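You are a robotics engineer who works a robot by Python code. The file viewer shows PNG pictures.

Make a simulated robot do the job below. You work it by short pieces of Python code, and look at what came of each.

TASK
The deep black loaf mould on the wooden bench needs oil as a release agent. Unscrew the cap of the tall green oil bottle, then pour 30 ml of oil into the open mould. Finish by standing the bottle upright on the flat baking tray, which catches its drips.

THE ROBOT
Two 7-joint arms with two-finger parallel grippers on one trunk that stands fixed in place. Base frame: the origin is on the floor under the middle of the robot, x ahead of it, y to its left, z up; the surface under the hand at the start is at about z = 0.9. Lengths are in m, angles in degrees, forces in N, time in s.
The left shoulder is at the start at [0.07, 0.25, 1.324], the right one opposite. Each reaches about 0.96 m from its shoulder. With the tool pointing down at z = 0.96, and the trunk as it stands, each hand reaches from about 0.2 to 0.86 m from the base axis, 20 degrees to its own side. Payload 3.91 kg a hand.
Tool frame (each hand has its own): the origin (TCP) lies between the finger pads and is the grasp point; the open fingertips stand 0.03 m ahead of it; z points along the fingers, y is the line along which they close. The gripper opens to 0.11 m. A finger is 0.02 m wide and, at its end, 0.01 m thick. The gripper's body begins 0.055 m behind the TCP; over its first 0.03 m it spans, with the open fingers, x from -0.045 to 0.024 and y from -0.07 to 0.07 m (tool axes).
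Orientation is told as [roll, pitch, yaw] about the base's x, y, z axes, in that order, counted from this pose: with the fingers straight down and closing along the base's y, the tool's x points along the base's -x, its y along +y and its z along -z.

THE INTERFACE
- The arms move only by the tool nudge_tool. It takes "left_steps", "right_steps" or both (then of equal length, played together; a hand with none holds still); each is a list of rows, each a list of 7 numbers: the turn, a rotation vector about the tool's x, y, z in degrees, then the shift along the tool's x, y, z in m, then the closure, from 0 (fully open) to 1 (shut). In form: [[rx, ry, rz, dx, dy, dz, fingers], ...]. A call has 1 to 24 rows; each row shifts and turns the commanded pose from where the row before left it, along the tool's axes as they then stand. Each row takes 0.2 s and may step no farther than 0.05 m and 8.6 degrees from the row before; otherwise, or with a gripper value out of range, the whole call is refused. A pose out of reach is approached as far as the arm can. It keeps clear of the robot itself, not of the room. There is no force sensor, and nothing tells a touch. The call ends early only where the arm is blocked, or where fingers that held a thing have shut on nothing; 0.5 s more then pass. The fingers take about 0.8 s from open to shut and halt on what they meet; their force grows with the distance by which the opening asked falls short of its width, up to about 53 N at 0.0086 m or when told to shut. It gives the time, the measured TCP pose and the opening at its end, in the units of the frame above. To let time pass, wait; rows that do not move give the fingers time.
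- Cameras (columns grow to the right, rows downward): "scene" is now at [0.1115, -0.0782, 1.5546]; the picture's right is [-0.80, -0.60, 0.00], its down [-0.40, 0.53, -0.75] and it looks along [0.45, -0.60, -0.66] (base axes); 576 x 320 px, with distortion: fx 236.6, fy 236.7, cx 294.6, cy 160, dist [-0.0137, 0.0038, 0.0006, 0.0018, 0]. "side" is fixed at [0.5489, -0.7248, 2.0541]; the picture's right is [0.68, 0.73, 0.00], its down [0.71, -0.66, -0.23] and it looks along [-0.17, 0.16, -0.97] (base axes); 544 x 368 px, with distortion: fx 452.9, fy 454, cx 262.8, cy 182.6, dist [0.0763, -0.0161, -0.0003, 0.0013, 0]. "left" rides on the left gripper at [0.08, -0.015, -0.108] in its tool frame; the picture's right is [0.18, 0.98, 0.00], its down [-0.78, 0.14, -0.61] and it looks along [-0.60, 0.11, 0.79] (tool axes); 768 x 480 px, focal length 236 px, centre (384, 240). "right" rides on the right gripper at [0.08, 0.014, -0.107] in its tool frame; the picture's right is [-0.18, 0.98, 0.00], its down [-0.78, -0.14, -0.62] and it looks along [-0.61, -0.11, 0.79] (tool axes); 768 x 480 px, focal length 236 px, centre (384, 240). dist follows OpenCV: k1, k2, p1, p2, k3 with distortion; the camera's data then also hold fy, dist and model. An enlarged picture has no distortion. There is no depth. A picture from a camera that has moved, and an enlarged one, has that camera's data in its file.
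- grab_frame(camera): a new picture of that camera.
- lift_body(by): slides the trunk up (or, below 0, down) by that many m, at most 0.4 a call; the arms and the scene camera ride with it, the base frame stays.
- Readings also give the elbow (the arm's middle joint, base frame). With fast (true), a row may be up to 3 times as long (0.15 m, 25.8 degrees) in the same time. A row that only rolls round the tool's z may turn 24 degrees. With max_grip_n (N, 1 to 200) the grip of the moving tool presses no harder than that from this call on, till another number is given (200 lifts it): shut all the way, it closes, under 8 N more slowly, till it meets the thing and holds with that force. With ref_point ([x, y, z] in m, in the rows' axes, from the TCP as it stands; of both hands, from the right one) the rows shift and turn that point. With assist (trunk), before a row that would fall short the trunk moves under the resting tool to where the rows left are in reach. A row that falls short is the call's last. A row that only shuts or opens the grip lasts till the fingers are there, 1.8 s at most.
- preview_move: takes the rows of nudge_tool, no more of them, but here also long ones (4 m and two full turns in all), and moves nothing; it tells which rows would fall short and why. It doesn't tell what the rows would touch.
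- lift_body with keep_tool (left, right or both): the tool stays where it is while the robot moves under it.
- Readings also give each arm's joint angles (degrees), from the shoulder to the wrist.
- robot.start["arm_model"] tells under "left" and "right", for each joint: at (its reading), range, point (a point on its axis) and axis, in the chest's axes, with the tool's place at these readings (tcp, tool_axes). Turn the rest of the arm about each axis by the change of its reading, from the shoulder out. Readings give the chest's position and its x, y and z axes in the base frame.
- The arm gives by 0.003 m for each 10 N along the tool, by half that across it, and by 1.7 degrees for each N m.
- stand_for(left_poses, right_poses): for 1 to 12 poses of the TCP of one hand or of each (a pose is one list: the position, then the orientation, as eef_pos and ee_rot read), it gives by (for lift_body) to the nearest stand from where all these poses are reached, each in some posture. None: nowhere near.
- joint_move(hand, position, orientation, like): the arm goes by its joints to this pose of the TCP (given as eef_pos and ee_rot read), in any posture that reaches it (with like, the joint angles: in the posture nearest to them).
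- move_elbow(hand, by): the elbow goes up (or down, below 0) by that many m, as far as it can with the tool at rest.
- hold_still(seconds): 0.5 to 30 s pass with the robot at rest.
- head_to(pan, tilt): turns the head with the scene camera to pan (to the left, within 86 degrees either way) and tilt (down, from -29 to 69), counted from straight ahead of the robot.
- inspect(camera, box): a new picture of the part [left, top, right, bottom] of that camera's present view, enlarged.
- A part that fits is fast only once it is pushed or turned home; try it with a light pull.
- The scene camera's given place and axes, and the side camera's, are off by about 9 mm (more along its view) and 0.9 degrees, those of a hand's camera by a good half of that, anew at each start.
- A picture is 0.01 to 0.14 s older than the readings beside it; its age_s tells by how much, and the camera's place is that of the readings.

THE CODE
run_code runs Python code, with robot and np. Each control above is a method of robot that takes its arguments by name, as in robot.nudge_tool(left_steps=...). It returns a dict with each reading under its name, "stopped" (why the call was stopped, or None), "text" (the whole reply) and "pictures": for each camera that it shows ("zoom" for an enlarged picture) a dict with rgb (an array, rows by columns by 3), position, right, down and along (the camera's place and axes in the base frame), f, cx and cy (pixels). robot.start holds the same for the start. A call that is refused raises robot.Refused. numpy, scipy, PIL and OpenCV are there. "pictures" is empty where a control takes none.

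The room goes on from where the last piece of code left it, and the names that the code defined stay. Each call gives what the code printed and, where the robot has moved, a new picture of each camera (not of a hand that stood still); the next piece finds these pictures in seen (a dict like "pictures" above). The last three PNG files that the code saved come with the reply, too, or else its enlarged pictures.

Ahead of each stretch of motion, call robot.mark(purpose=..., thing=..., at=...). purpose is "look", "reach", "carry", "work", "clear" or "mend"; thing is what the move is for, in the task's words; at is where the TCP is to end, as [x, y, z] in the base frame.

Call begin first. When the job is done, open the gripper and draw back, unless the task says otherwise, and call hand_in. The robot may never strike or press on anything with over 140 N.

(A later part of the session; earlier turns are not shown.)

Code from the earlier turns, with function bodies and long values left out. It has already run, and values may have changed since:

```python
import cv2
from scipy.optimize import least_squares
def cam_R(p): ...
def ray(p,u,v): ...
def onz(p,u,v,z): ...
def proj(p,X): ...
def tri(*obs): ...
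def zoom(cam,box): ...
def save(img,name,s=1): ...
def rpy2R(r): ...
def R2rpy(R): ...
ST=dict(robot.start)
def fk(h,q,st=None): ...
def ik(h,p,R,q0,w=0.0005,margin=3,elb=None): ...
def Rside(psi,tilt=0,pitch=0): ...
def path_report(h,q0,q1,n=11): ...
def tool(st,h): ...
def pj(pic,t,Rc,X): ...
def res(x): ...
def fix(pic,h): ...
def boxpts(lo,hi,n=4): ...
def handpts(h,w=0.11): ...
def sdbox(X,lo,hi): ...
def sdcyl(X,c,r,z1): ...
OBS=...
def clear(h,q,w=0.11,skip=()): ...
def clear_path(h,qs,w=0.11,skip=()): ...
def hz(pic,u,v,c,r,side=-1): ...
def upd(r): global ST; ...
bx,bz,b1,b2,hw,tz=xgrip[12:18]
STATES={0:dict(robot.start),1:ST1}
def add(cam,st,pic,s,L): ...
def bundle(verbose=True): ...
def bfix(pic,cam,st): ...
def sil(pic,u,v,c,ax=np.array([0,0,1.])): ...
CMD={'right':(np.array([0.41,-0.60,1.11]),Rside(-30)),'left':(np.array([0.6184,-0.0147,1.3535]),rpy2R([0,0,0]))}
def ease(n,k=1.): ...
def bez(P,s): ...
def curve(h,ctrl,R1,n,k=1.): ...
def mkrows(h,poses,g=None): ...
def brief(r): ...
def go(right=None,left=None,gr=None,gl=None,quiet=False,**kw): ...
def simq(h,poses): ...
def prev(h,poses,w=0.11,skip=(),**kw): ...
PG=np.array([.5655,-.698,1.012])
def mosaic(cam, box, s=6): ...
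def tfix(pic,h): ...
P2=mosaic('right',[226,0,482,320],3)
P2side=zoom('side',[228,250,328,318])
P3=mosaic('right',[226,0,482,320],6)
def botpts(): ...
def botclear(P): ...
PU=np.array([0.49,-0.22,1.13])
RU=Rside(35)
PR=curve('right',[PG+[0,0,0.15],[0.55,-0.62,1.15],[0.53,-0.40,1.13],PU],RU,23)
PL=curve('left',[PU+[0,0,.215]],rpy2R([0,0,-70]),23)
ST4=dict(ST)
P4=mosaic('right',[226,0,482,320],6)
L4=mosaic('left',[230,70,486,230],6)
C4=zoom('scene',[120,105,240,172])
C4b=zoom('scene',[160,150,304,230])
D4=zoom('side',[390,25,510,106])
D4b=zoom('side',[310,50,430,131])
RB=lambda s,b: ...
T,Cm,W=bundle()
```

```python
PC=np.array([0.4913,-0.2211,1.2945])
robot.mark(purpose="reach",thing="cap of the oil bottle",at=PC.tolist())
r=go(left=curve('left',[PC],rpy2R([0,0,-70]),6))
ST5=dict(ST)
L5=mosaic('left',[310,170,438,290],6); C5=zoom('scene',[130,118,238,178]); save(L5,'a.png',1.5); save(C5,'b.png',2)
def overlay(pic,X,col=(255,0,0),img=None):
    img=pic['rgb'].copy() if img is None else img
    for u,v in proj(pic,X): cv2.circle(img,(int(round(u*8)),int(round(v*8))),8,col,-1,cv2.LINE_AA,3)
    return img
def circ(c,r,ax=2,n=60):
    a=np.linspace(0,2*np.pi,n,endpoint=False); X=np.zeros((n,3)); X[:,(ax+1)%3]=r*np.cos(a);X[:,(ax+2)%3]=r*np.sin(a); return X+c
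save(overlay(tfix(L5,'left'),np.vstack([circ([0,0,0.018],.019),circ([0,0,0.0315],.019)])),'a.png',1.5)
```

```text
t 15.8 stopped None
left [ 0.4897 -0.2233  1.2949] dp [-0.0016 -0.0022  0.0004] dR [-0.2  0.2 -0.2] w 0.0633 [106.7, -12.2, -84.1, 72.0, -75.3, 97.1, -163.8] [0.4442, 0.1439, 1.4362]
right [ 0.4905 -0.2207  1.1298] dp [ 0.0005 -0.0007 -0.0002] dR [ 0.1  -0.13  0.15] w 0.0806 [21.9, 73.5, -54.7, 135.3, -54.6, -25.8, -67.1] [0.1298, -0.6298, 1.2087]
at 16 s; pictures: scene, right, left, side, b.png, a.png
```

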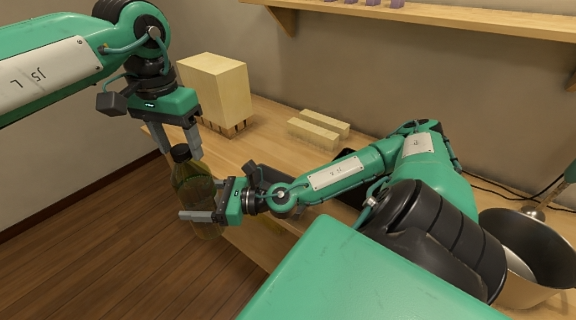

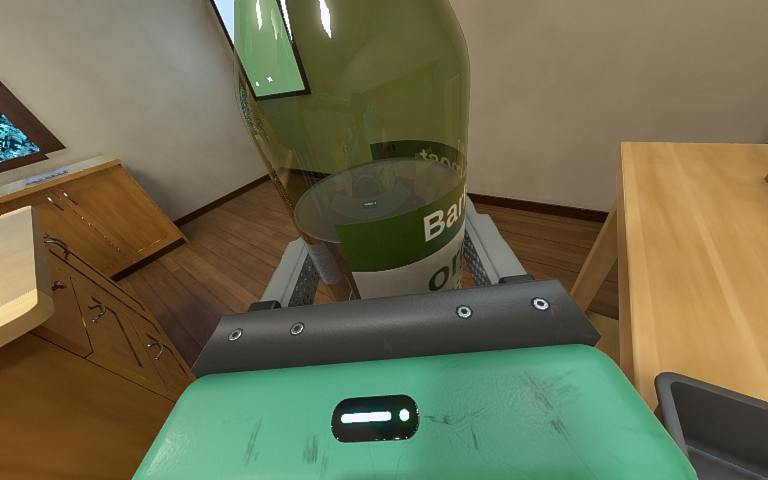

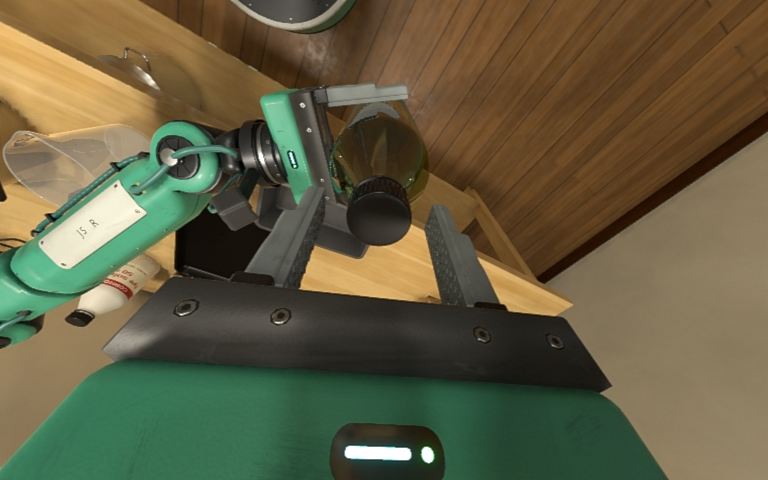

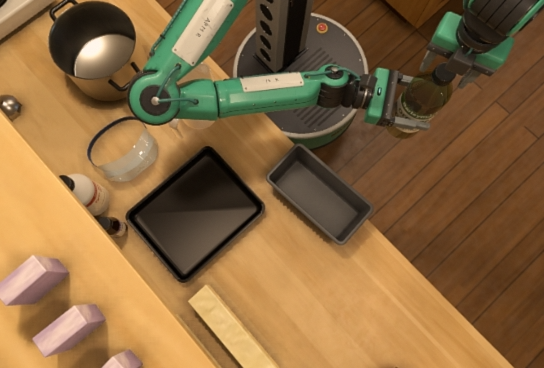

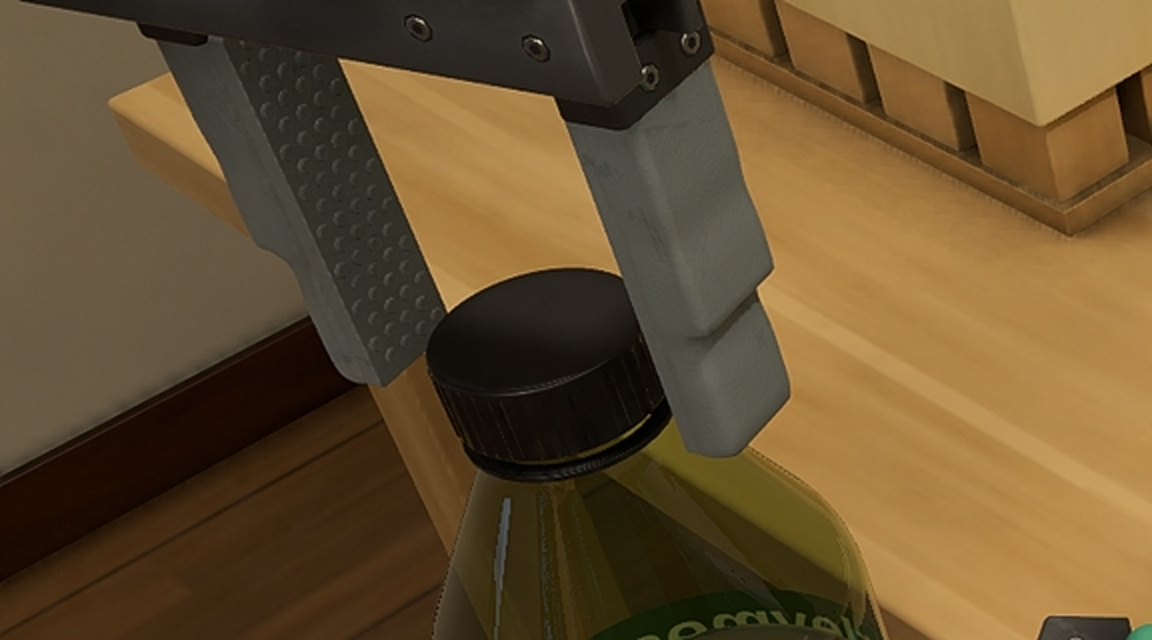

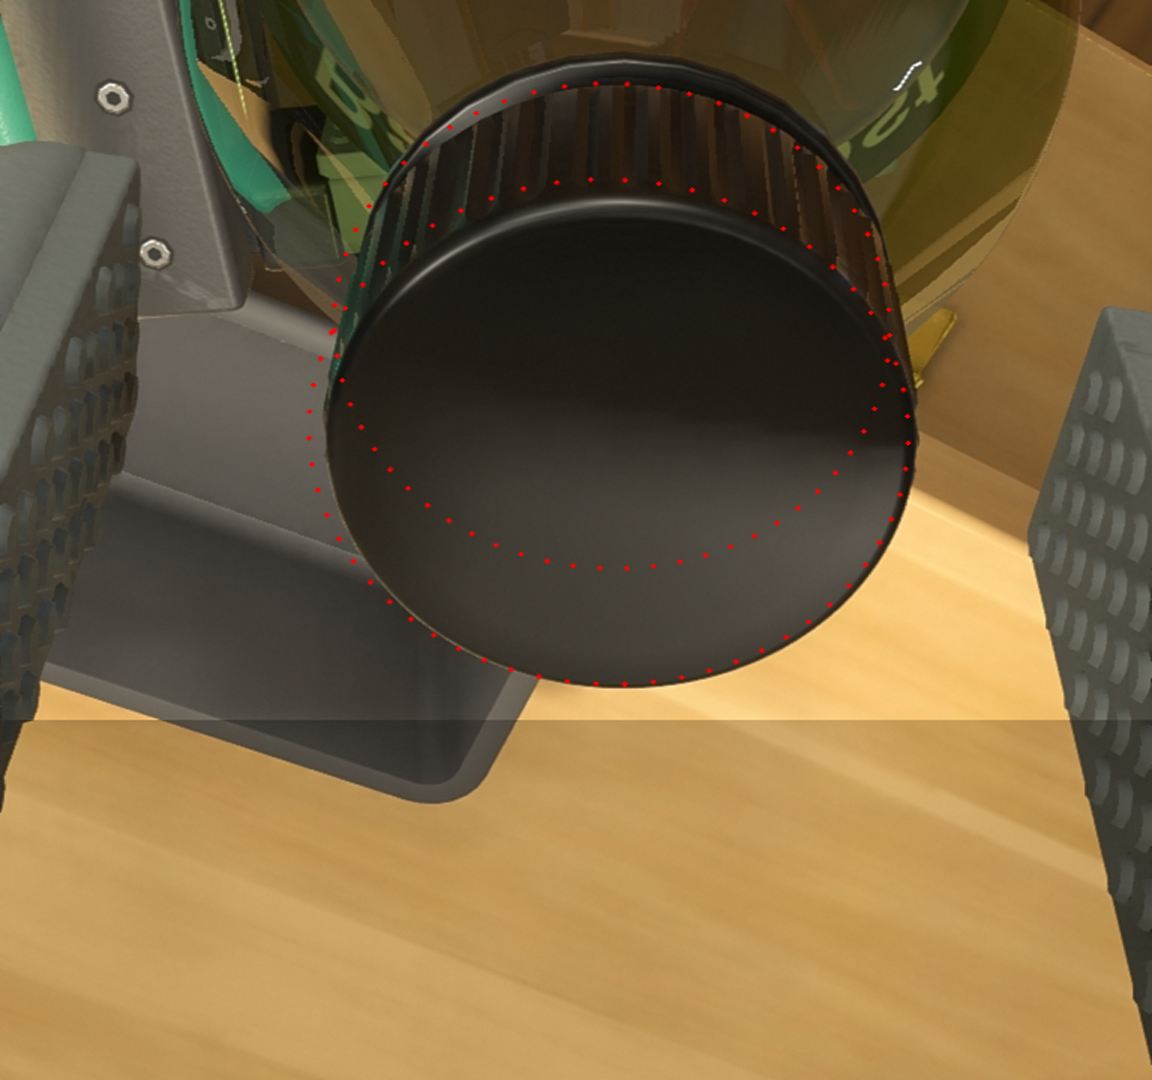

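```python
p,R=CMD['left']; PC=p+R@[-0.0004,0.0007,0]
r=go(left=[(PC,R),(PC,R)],gl=[0.55,1.0])
L6=mosaic('left',[310,130,438,290],6); C6=zoom('scene',[140,130,236,183]); ST6=dict(ST)
assert 0.033<r['left_gripper_width']<0.041
PITCH=0.003
def twist(a0,a1,n,z0,z1,k=.6):
    return [(PC+[0,0,z0+(z1-z0)*s],rpy2R([0,0,-70+a0+(a1-a0)*s])) for s in ease(n,k)]
robot.mark(purpose="work",thing="cap of the oil bottle (unscrew)",at=(PC+[0,0,.003]).tolist())
P=twist(0,180,13,0,0.0015)
try: r=go(left=P)
except robot.Refused as e:
    print(e); r=go(left=twist(0,180,24,0,0.0015,k=.25))
L7=mosaic('left',[310,130,438,290],6); C7=zoom('scene',[140,130,236,183]); ST7=dict(ST)
save(np.hstack([L6['rgb'],L7['rgb']]),'a.png'); save(np.vstack([C6['rgb'],C7['rgb']]),'b.png',2)
```

```text
t 17.0 stopped None
left [ 0.4908 -0.2221  1.2944] dp [-0.0013 -0.0009 -0.0001] dR [-0.1  0.2 -0.2] w 0.0363 [106.7, -12.3, -84.1, 71.8, -75.3, 97.1, -164.0] [0.4418, 0.1458, 1.4361]
right [ 0.4906 -0.2208  1.1297] dp [ 0.0006 -0.0008 -0.0003] dR [-0.   -0.17  0.25] w 0.0806 [21.9, 73.5, -54.7, 135.3, -54.6, -25.8, -67.0] [0.1298, -0.6298, 1.2087]
t 20.0 stopped None
left [ 0.4907 -0.2219  1.2967] dp [-0.0014 -0.0007  0.0007] dR [-0.  -0.3 -0.2] w 0.0363 [120.4, -12.9, -100.6, 71.7, -56.4, 84.4, 10.2] [0.4035, 0.1436, 1.5164]
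right [ 0.4906 -0.2205  1.13  ] dp [ 0.0006 -0.0005  0.    ] dR [-0.3   0.04  0.4 ] w 0.0806 [21.8, 73.2, -54.7, 135.2, -54.7, -26.3, -67.0] [0.1302, -0.6283, 1.2039]
at 20 s; pictures: scene, right, left, side, a.png, b.png
```

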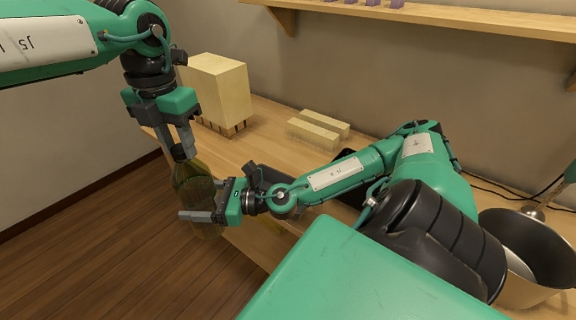

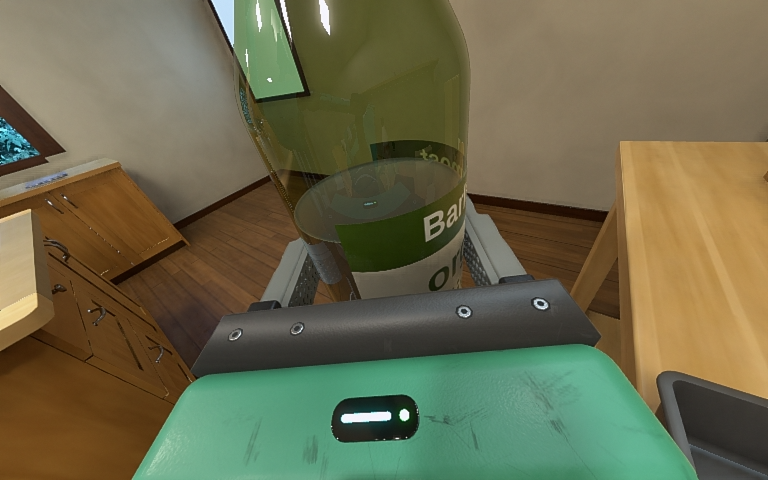

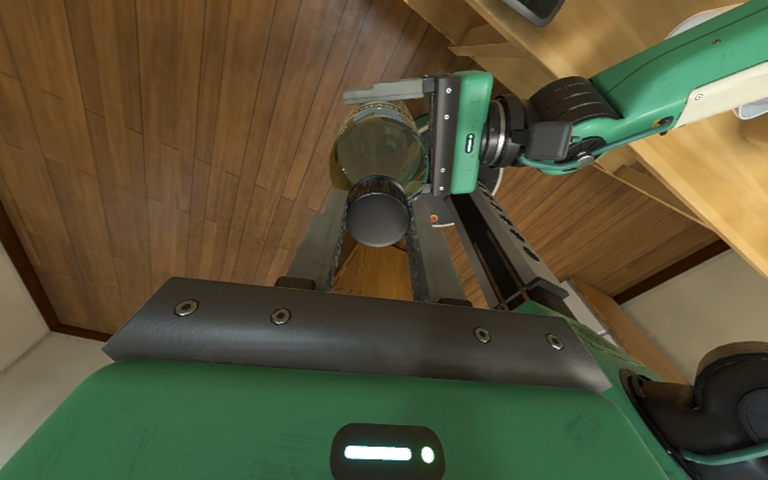

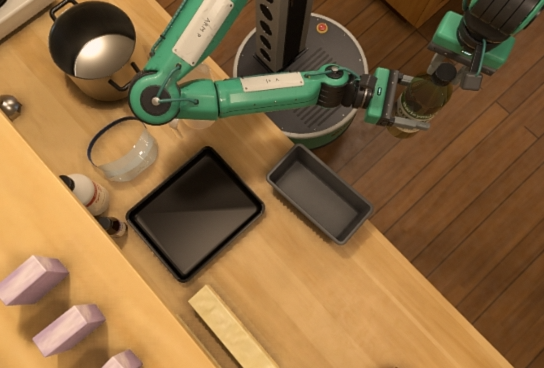

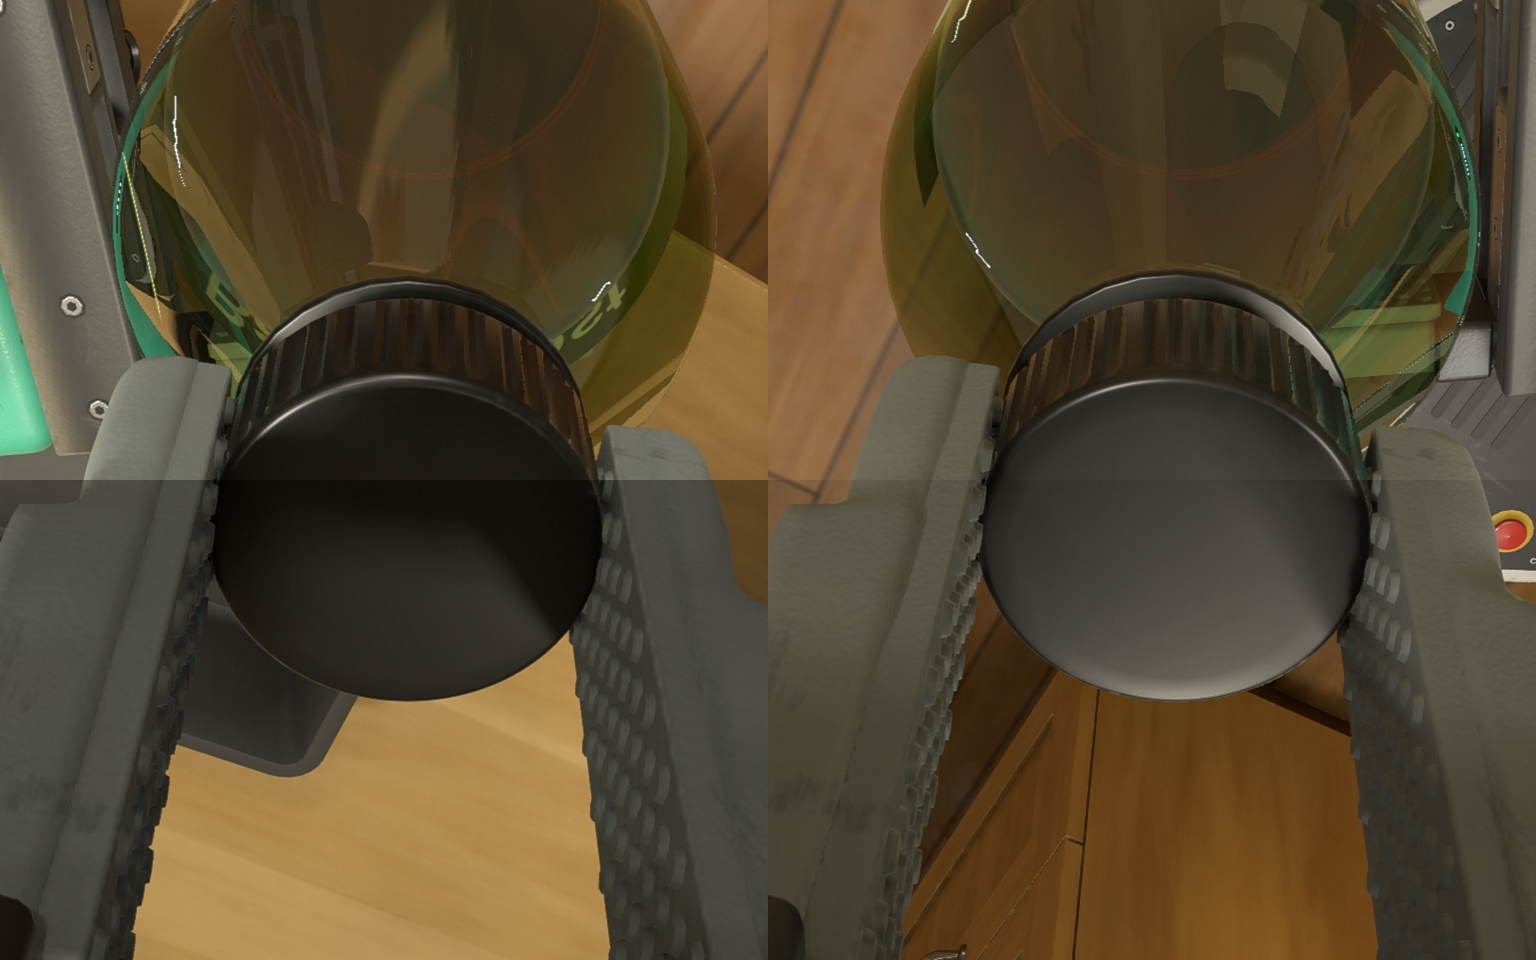

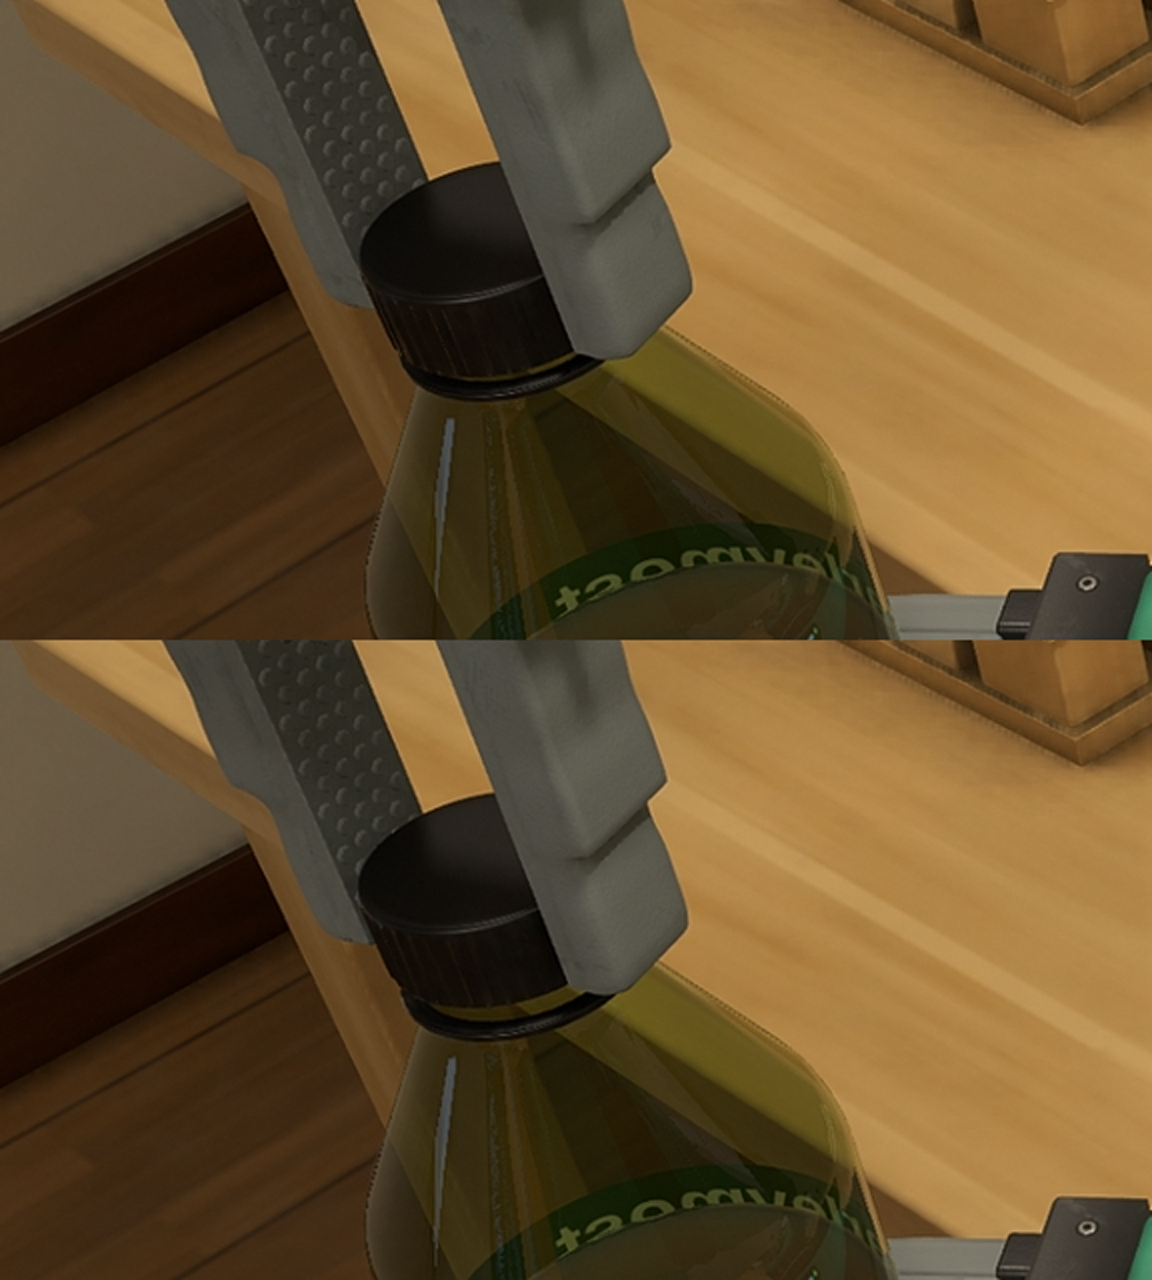

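```python
for a in (340,350,360,370,380,400):
    P=twist(180,a,13,0.0015,0.003*a/360)
    print(a,robot.preview_move(left_steps=mkrows('left',P))['text'][:300])
```

```text
340 every row is in reach
350 every row is in reach
360 left hand would fall short: row 13 (row 13: the arm would meet the robot's body; short by 0.0 m and 7.0 degrees; another posture of the arm reaches the last pose; with assist the robot looks for a place from which the rows are in reach)
370 left hand would fall short: row 12, 13 (row 12: the arm would meet the robot's body; short by 0.0 m and 12.0 degrees; another posture of the arm reaches the last pose; with assist the robot looks for a place from which the rows are in reach)
380 left hand would fall short: row 11, 12, 13 (row 11: the arm would meet the robot's body; short by 0.0 m and 7.0 degrees; another posture of the arm reaches the last pose; with assist the robot looks for a place from which the rows are in reach)
400 left hand would fall short: row 10, 11, 12, 13 (row 10: the arm would meet the robot's body; short by 0.0 m and 9.0 degrees; another posture of the arm reaches the last pose; with assist the robot looks for a place from which the rows are in reach)
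at 20 s; pictures: scene, side
```

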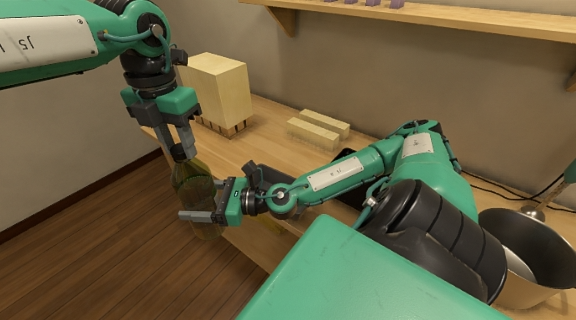

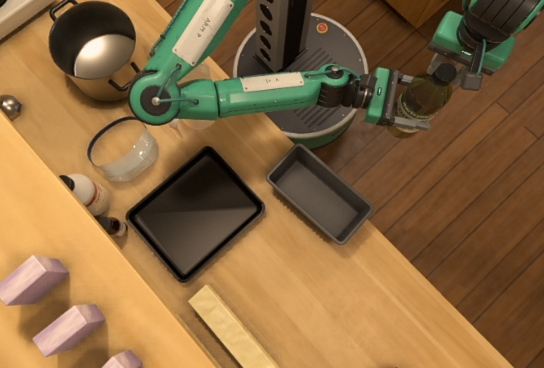

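```python
P=twist(180,340,12,0.0015,0.003)
P+=[(P[-1][0]+[0,0,.0015],P[-1][1]),(P[-1][0]+[0,0,.003],P[-1][1])]
r=go(left=P)
L8=mosaic('left',[310,130,438,290],6); C8=zoom('scene',[140,130,236,183]); ST8=dict(ST)
save(np.hstack([L7['rgb'],L8['rgb']]),'a.png',.75); save(np.vstack([C7['rgb'],C8['rgb']]),'b.png',2)
```

```text
t 23.1 stopped None
left [ 0.492  -0.2208  1.2993] dp [-0.0001  0.0004 -0.0012] dR [ 0.2  0.3 -0.4] w 0.0363 [133.4, -17.1, -116.8, 71.4, -35.5, 74.3, 160.0] [0.354, 0.1166, 1.5783]
right [ 0.4895 -0.2207  1.1306] dp [-0.0005 -0.0007  0.0006] dR [-0.2  -0.24  0.18] w 0.0806 [22.1, 73.2, -55.0, 135.3, -53.9, -26.3, -68.0] [0.1293, -0.6276, 1.2052]
at 23 s; pictures: scene, right, left, side, a.png, b.png
```

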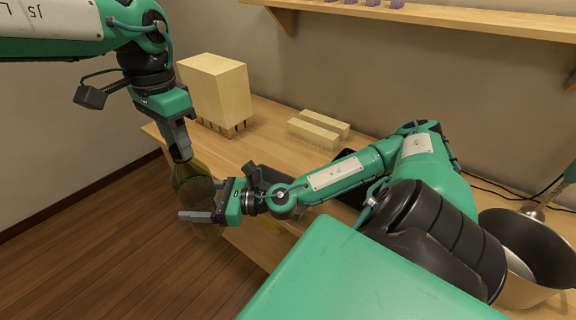

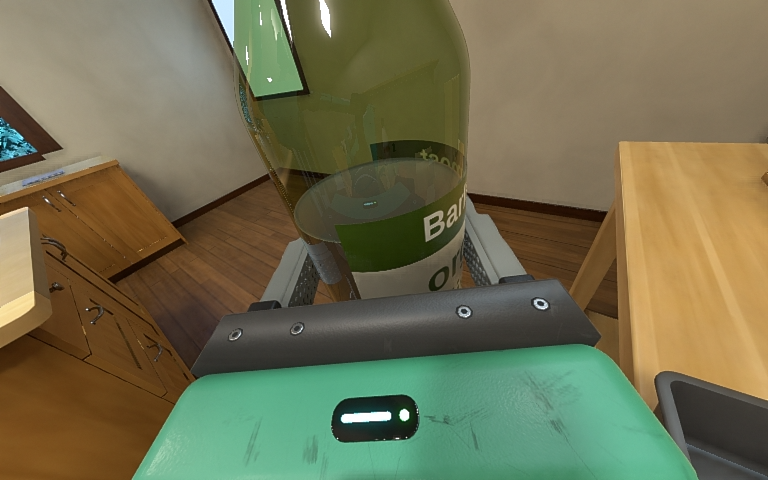

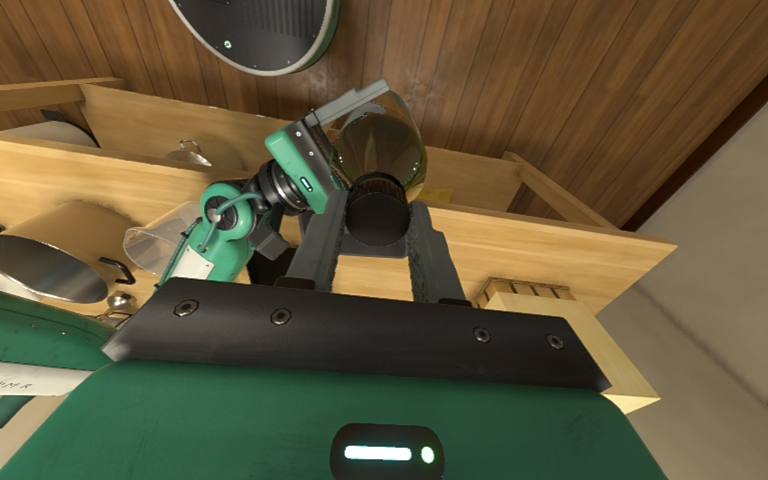

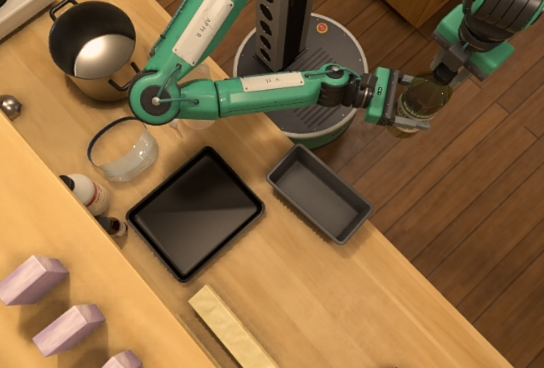

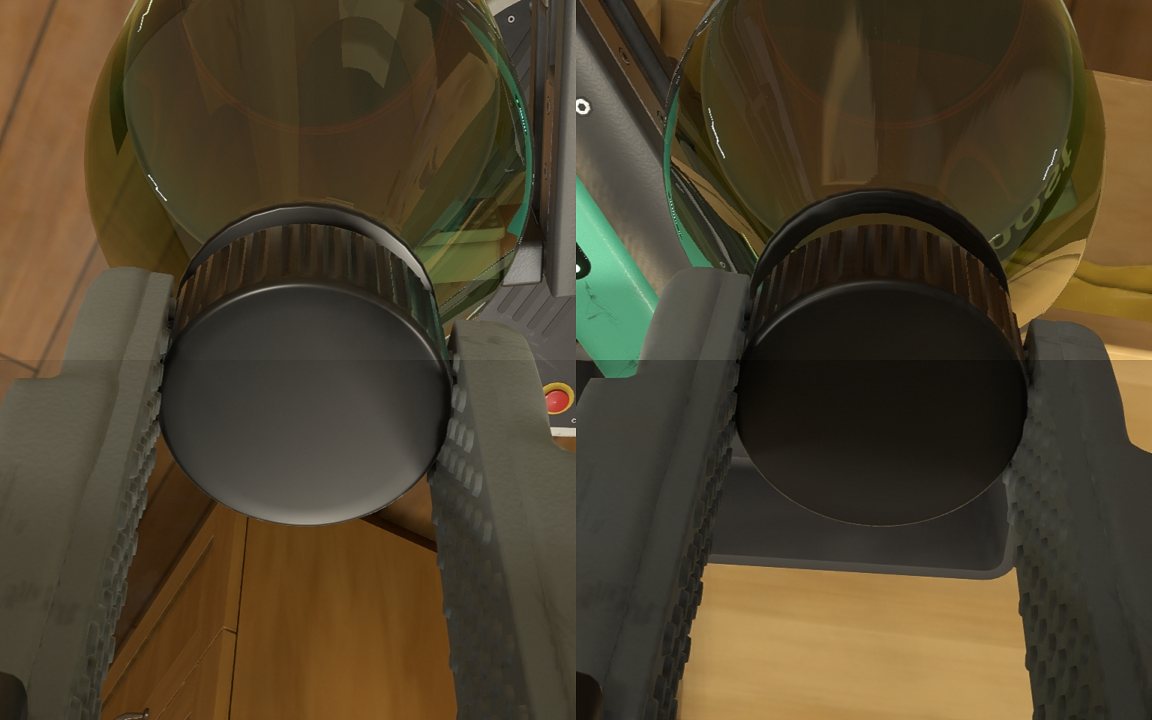

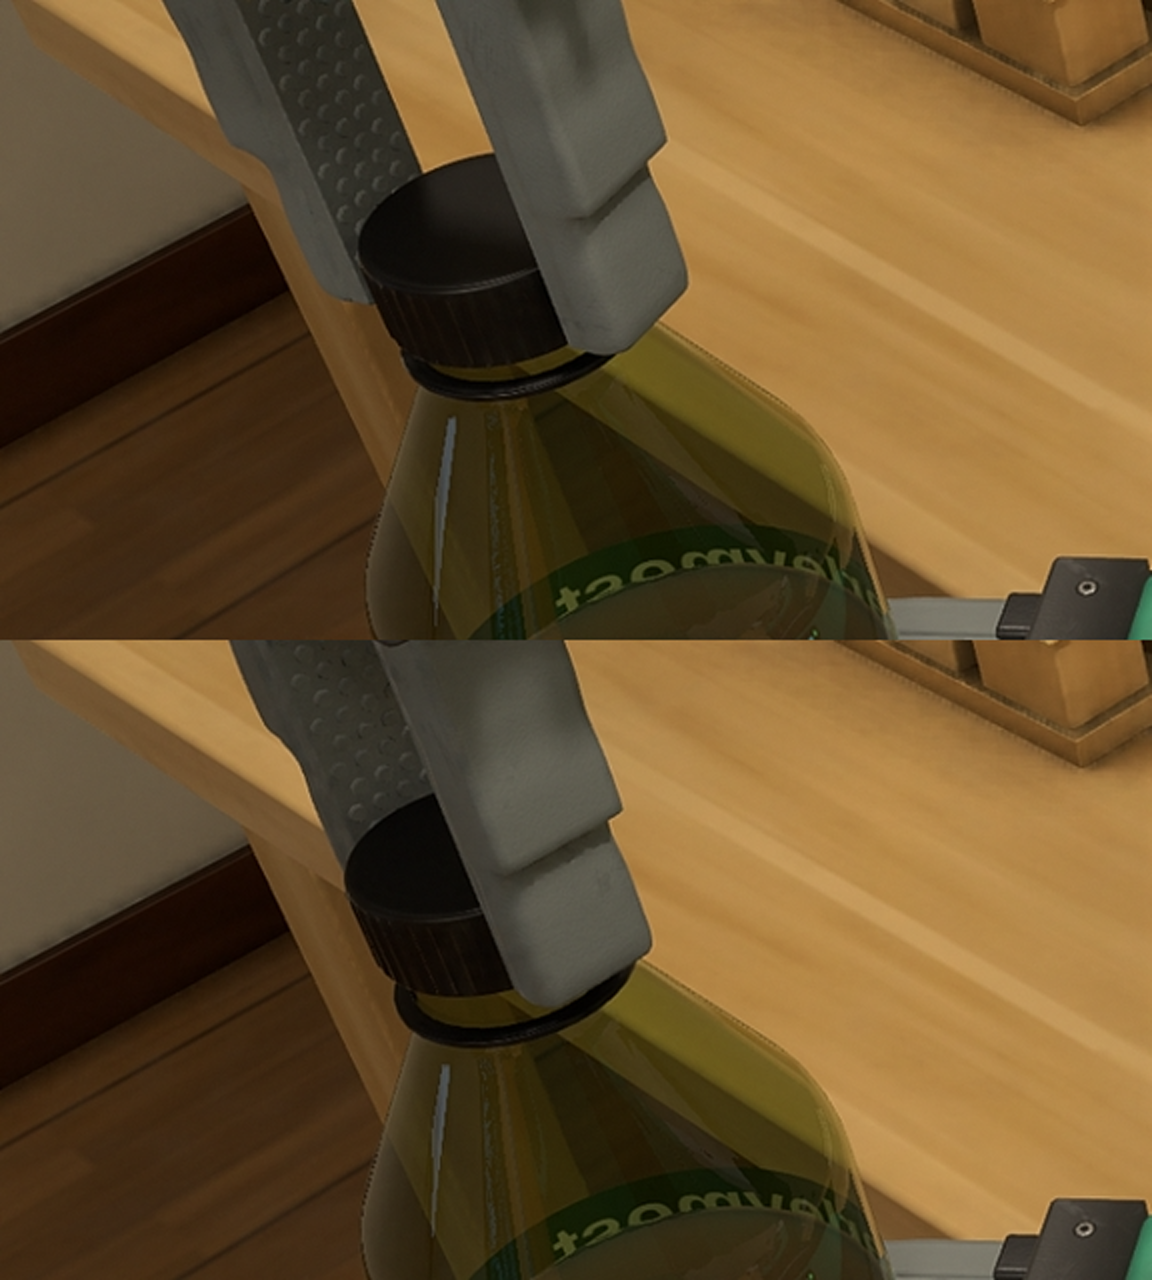

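```python
p,R=CMD['left']
robot.mark(purpose="carry",thing="cap of the oil bottle (lift it off)",at=(p+[0,0,.035]).tolist())
r=go(left=curve('left',[p+[0,0,.035]],R,6))
ST9=dict(ST);STATES[9]=ST9
L9=mosaic('left',[310,100,438,260],6); C9=zoom('scene',[136,118,232,171]); D9=zoom('side',[395,45,486,107]); P9=mosaic('right',[226,0,482,320],6)
save(L9,'a.png',1); save(C9,'b.png',2); save(D9,'c.png',2)
```

```text
t 24.7 stopped None
left [ 0.4903 -0.2225  1.3351] dp [-0.0018 -0.0013 -0.0004] dR [ 0.2  0.3 -0.3] w 0.0363 [135.2, -16.7, -115.1, 68.6, -34.4, 78.4, 158.9] [0.3409, 0.1172, 1.5879]
right [ 0.4899 -0.2198  1.1308] dp [-0.0001  0.0002  0.0008] dR [ 0.   -0.2  -0.01] w 0.0806 [21.9, 73.4, -54.7, 135.1, -54.8, -25.6, -67.1] [0.1303, -0.631, 1.207]
at 25 s; pictures: scene, right, left, side, a.png, b.png, c.png
```

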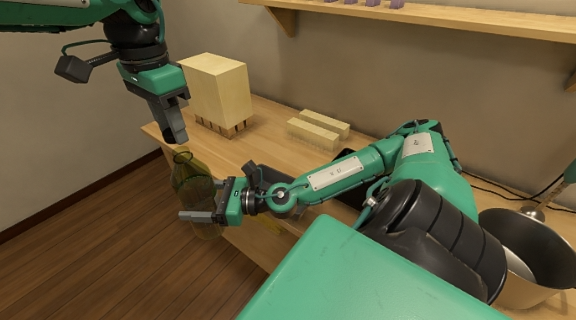

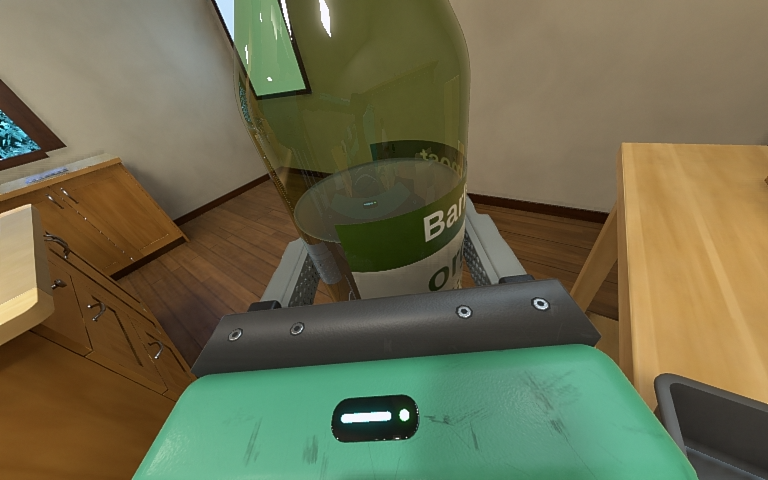

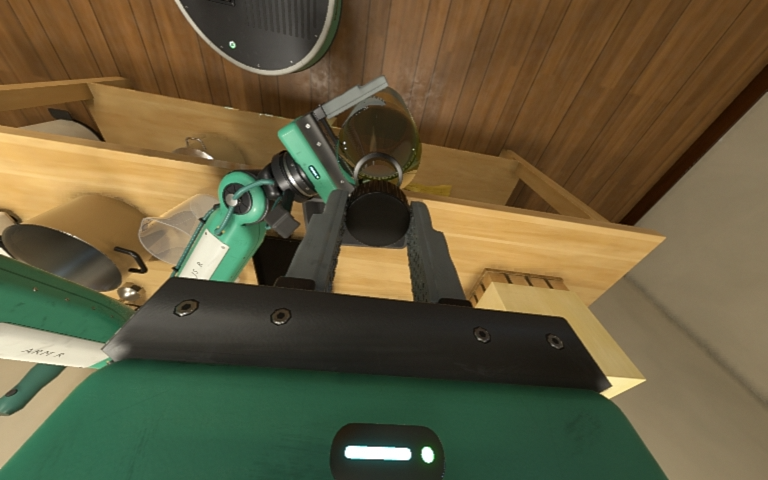

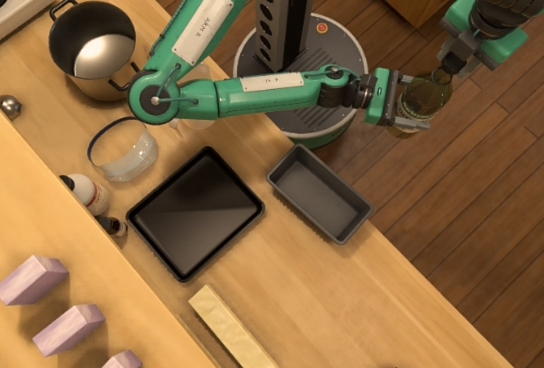

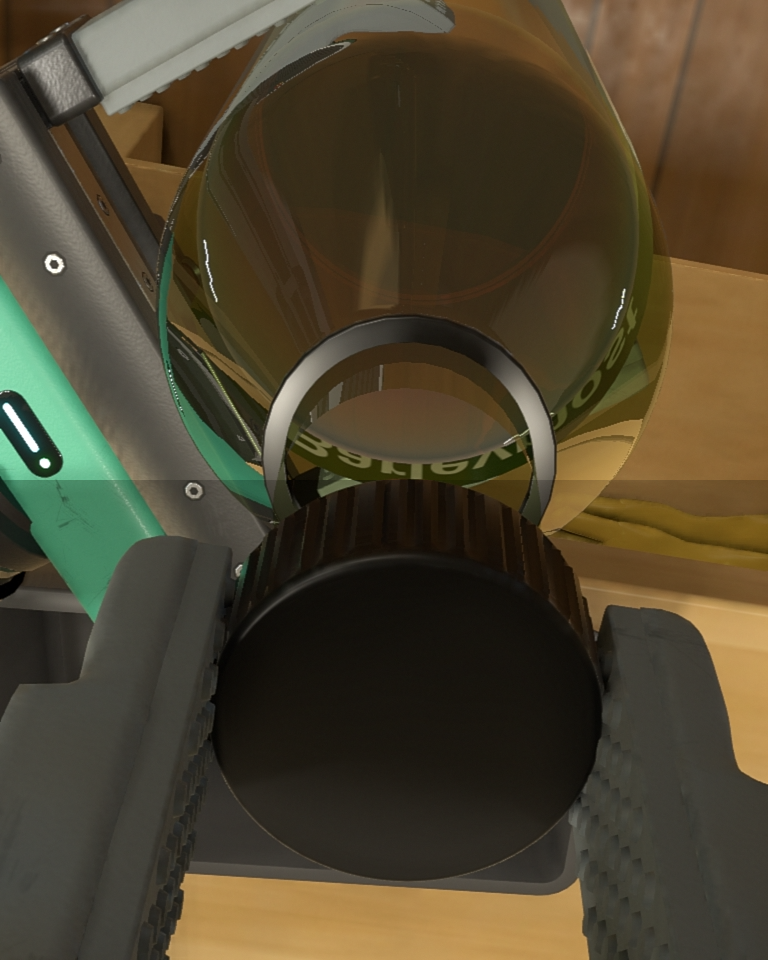

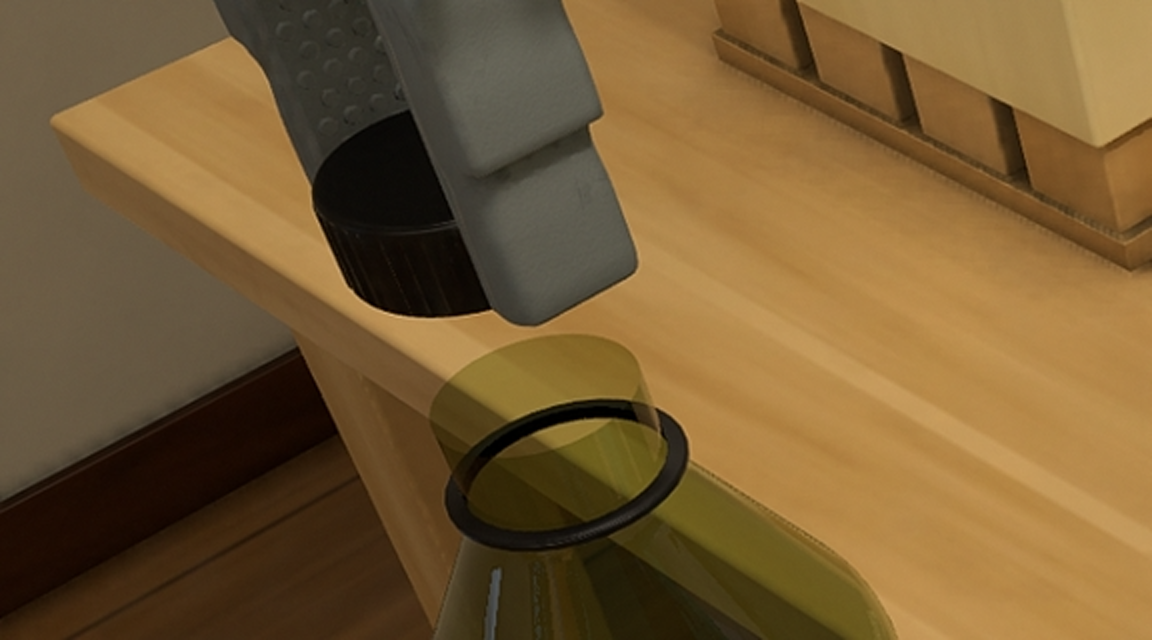

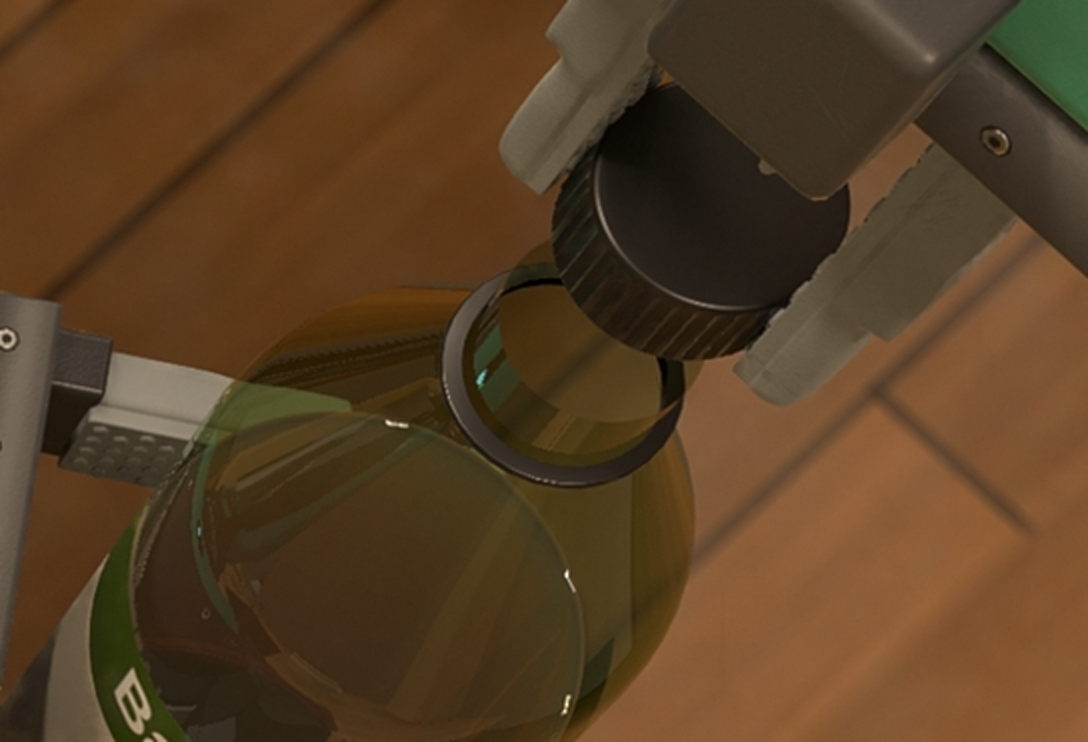

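```python
def enh(img,lo=1,hi=99):
    a=img.astype(float); l=np.percentile(a,lo,axis=(0,1));h=np.percentile(a,hi,axis=(0,1)); return np.clip((a-l)/(h-l)*255,0,255).astype(np.uint8)
save(np.clip(P9['rgb'][800:1560,330:1480]*2.2,0,255).astype(np.uint8),'a.png')
save(np.clip(P3['rgb'][800:1560,330:1480]*2.2,0,255).astype(np.uint8),'b.png')
t3=tfix(P3,'right')
for u,v in [(30,310),(58,383),(100,470),(150,570),(215,700),(300,865),(732,250),(727,400),(722,520),(715,720),(709,840),(720,130),(690,50),(24,200),(26,50)]:
    print((u,v),np.round(sil(t3,2*u,2*v,np.zeros(3),np.array([1.,0,0])),4))
```

```text
(30, 310) [-0.0395  0.0789]
(58, 383) [-0.0403  0.072 ]
(100, 470) [-0.0404  0.0626]
(150, 570) [-0.0404  0.0497]
(215, 700) [-0.0404  0.0288]
(300, 865) [-0.0401 -0.0087]
(732, 250) [0.0403 0.0707]
(727, 400) [0.0405 0.0552]
(722, 520) [0.0405 0.0398]
(715, 720) [0.0409 0.0051]
(709, 840) [ 0.0409 -0.0244]
(720, 130) [0.0387 0.0811]
(690, 50) [0.0357 0.0876]
(24, 200) [-0.0355  0.0875]
(26, 50) [-0.0298  0.0981]
at 25 s; pictures: a.png, b.png
```

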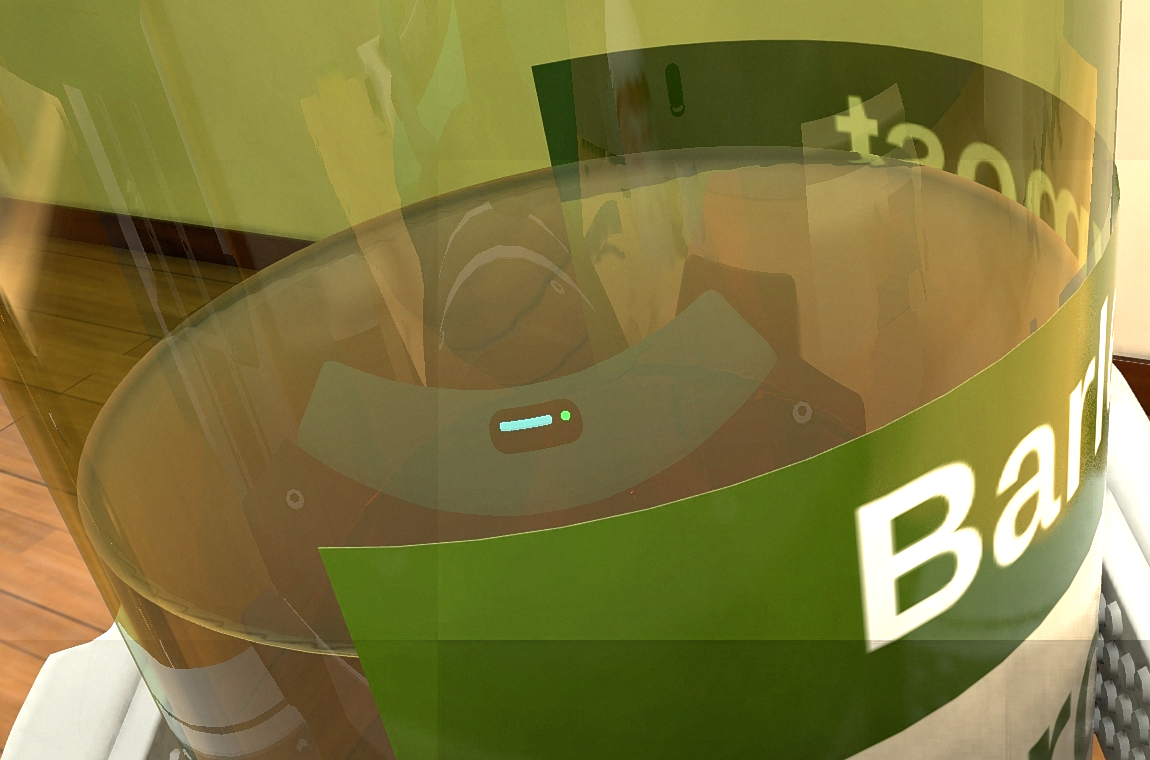

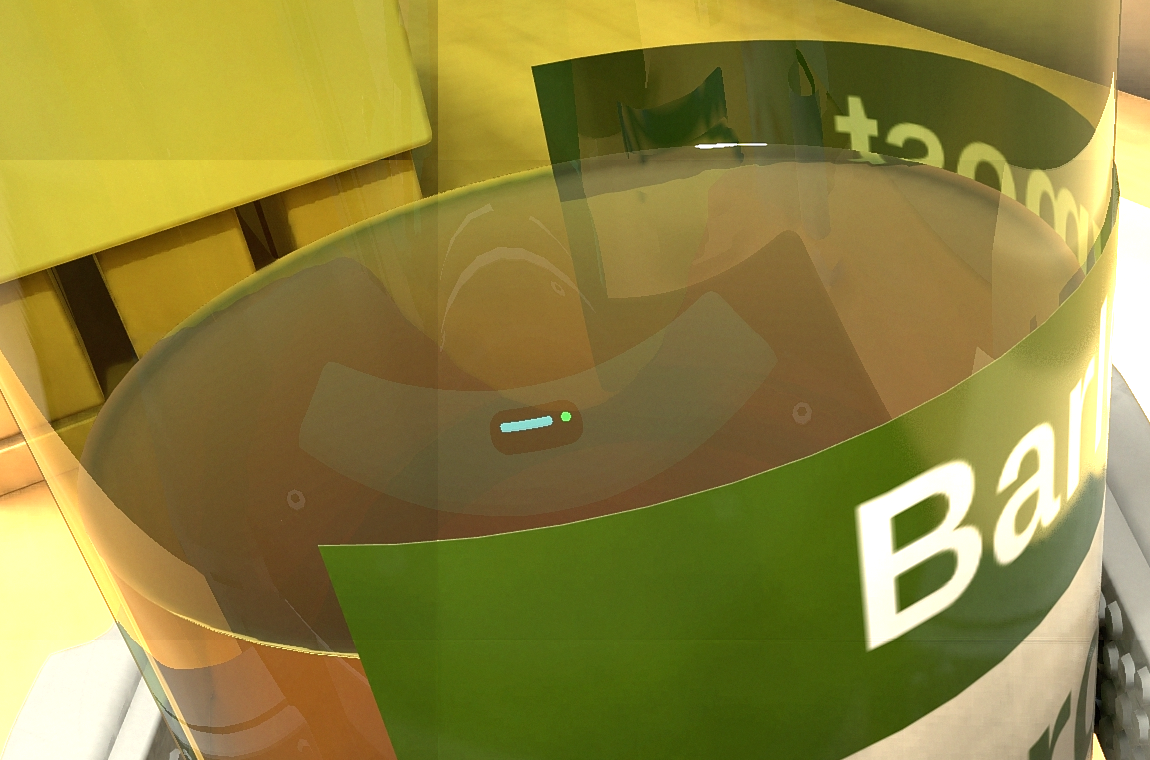

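```python
t9=tfix(P9,'right')
def cylhit(pic,u,v,r,c=(0,0),side=-1):
    o,d=ray(pic,u,v); oo=o[1:]-np.array(c); a=d[1:]@d[1:]; b=d[1:]@oo; cc=oo@oo-r*r
    t=(-b+side*np.sqrt(max(b*b-a*cc,0)))/a; return o+t*d
def onx(pic,u,v,x):
    o,d=ray(pic,u,v); return o+d*(x-o[0])/d[0]
off=np.array([330,800])
liq=np.array([(355,657),(250,640),(150,598),(95,540),(78,485),(100,412),(165,338),(256,272),(360,222),(450,191),(550,166),(650,151),(750,146),(830,150),(930,167),(1020,201),(1075,246)])+off
lab=np.array([(319,547),(460,540),(630,511),(780,468),(930,398),(1030,335),(1085,280),(532,66),(650,47),(780,40),(900,49),(1000,73),(1080,113)])+off
def fitc(pts,r=None):
    def f(x): 
        X=np.array([onx(t9,u,v,x[0]) for u,v in pts]); return (np.linalg.norm(X[:,1:]-x[1:3],axis=1)-r)*1000
    s=least_squares(f,[.04,0,0]); return s.x,s.fun.round(2)
print(fitc(lab,.0408)); 
for r_ in (.038,.0385,.039): print(r_,fitc(liq,r_))
# neck top from the scene picture
c9=bfix(C9,'scene',0); c9['position']=c9['position']+C9['position']-C4['position']
ring=onz(c9,567/2,473/2,1.1308+0.128); print('ring',ring)
print([np.round(sil(c9,u/2,v/2,ring),4) for u,v in ((431,420),(643,372),(537,396))])
```

```text
(array([ 0.0433, -0.0004, -0.0008]), array([-0.16, -0.09, -0.  ,  0.15, -0.09,  0.16,  0.17,  0.03,  0.25,  0.04, -0.27, -0.31,  0.11]))
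0.038 (array([ 0.0352,  0.0006, -0.0034]), array([ 0.05,  0.  , -0.08, -0.21,  0.  ,  0.05, -0.12,  0.21,  0.21,  0.09,  0.09, -0.04, -0.22, -0.34, -0.2 ,  0.17,  0.34]))
0.0385 (array([ 0.0346,  0.0005, -0.0021]), array([ 0.05,  0.  , -0.08, -0.21,  0.  ,  0.05, -0.13,  0.21,  0.21,  0.09,  0.09, -0.04, -0.23, -0.34, -0.2 ,  0.18,  0.34]))
0.039 (array([ 0.034 ,  0.0003, -0.0008]), array([ 0.05,  0.  , -0.08, -0.22,  0.  ,  0.05, -0.13,  0.21,  0.22,  0.09,  0.09, -0.04, -0.23, -0.34, -0.2 ,  0.18,  0.34]))
ring [ 0.49   -0.2202  1.2588]
[array([-0.0154,  0.0183]), array([0.0164, 0.0148]), array([0.0002, 0.0162])]
at 25 s; pictures: none, as the robot has not moved
```

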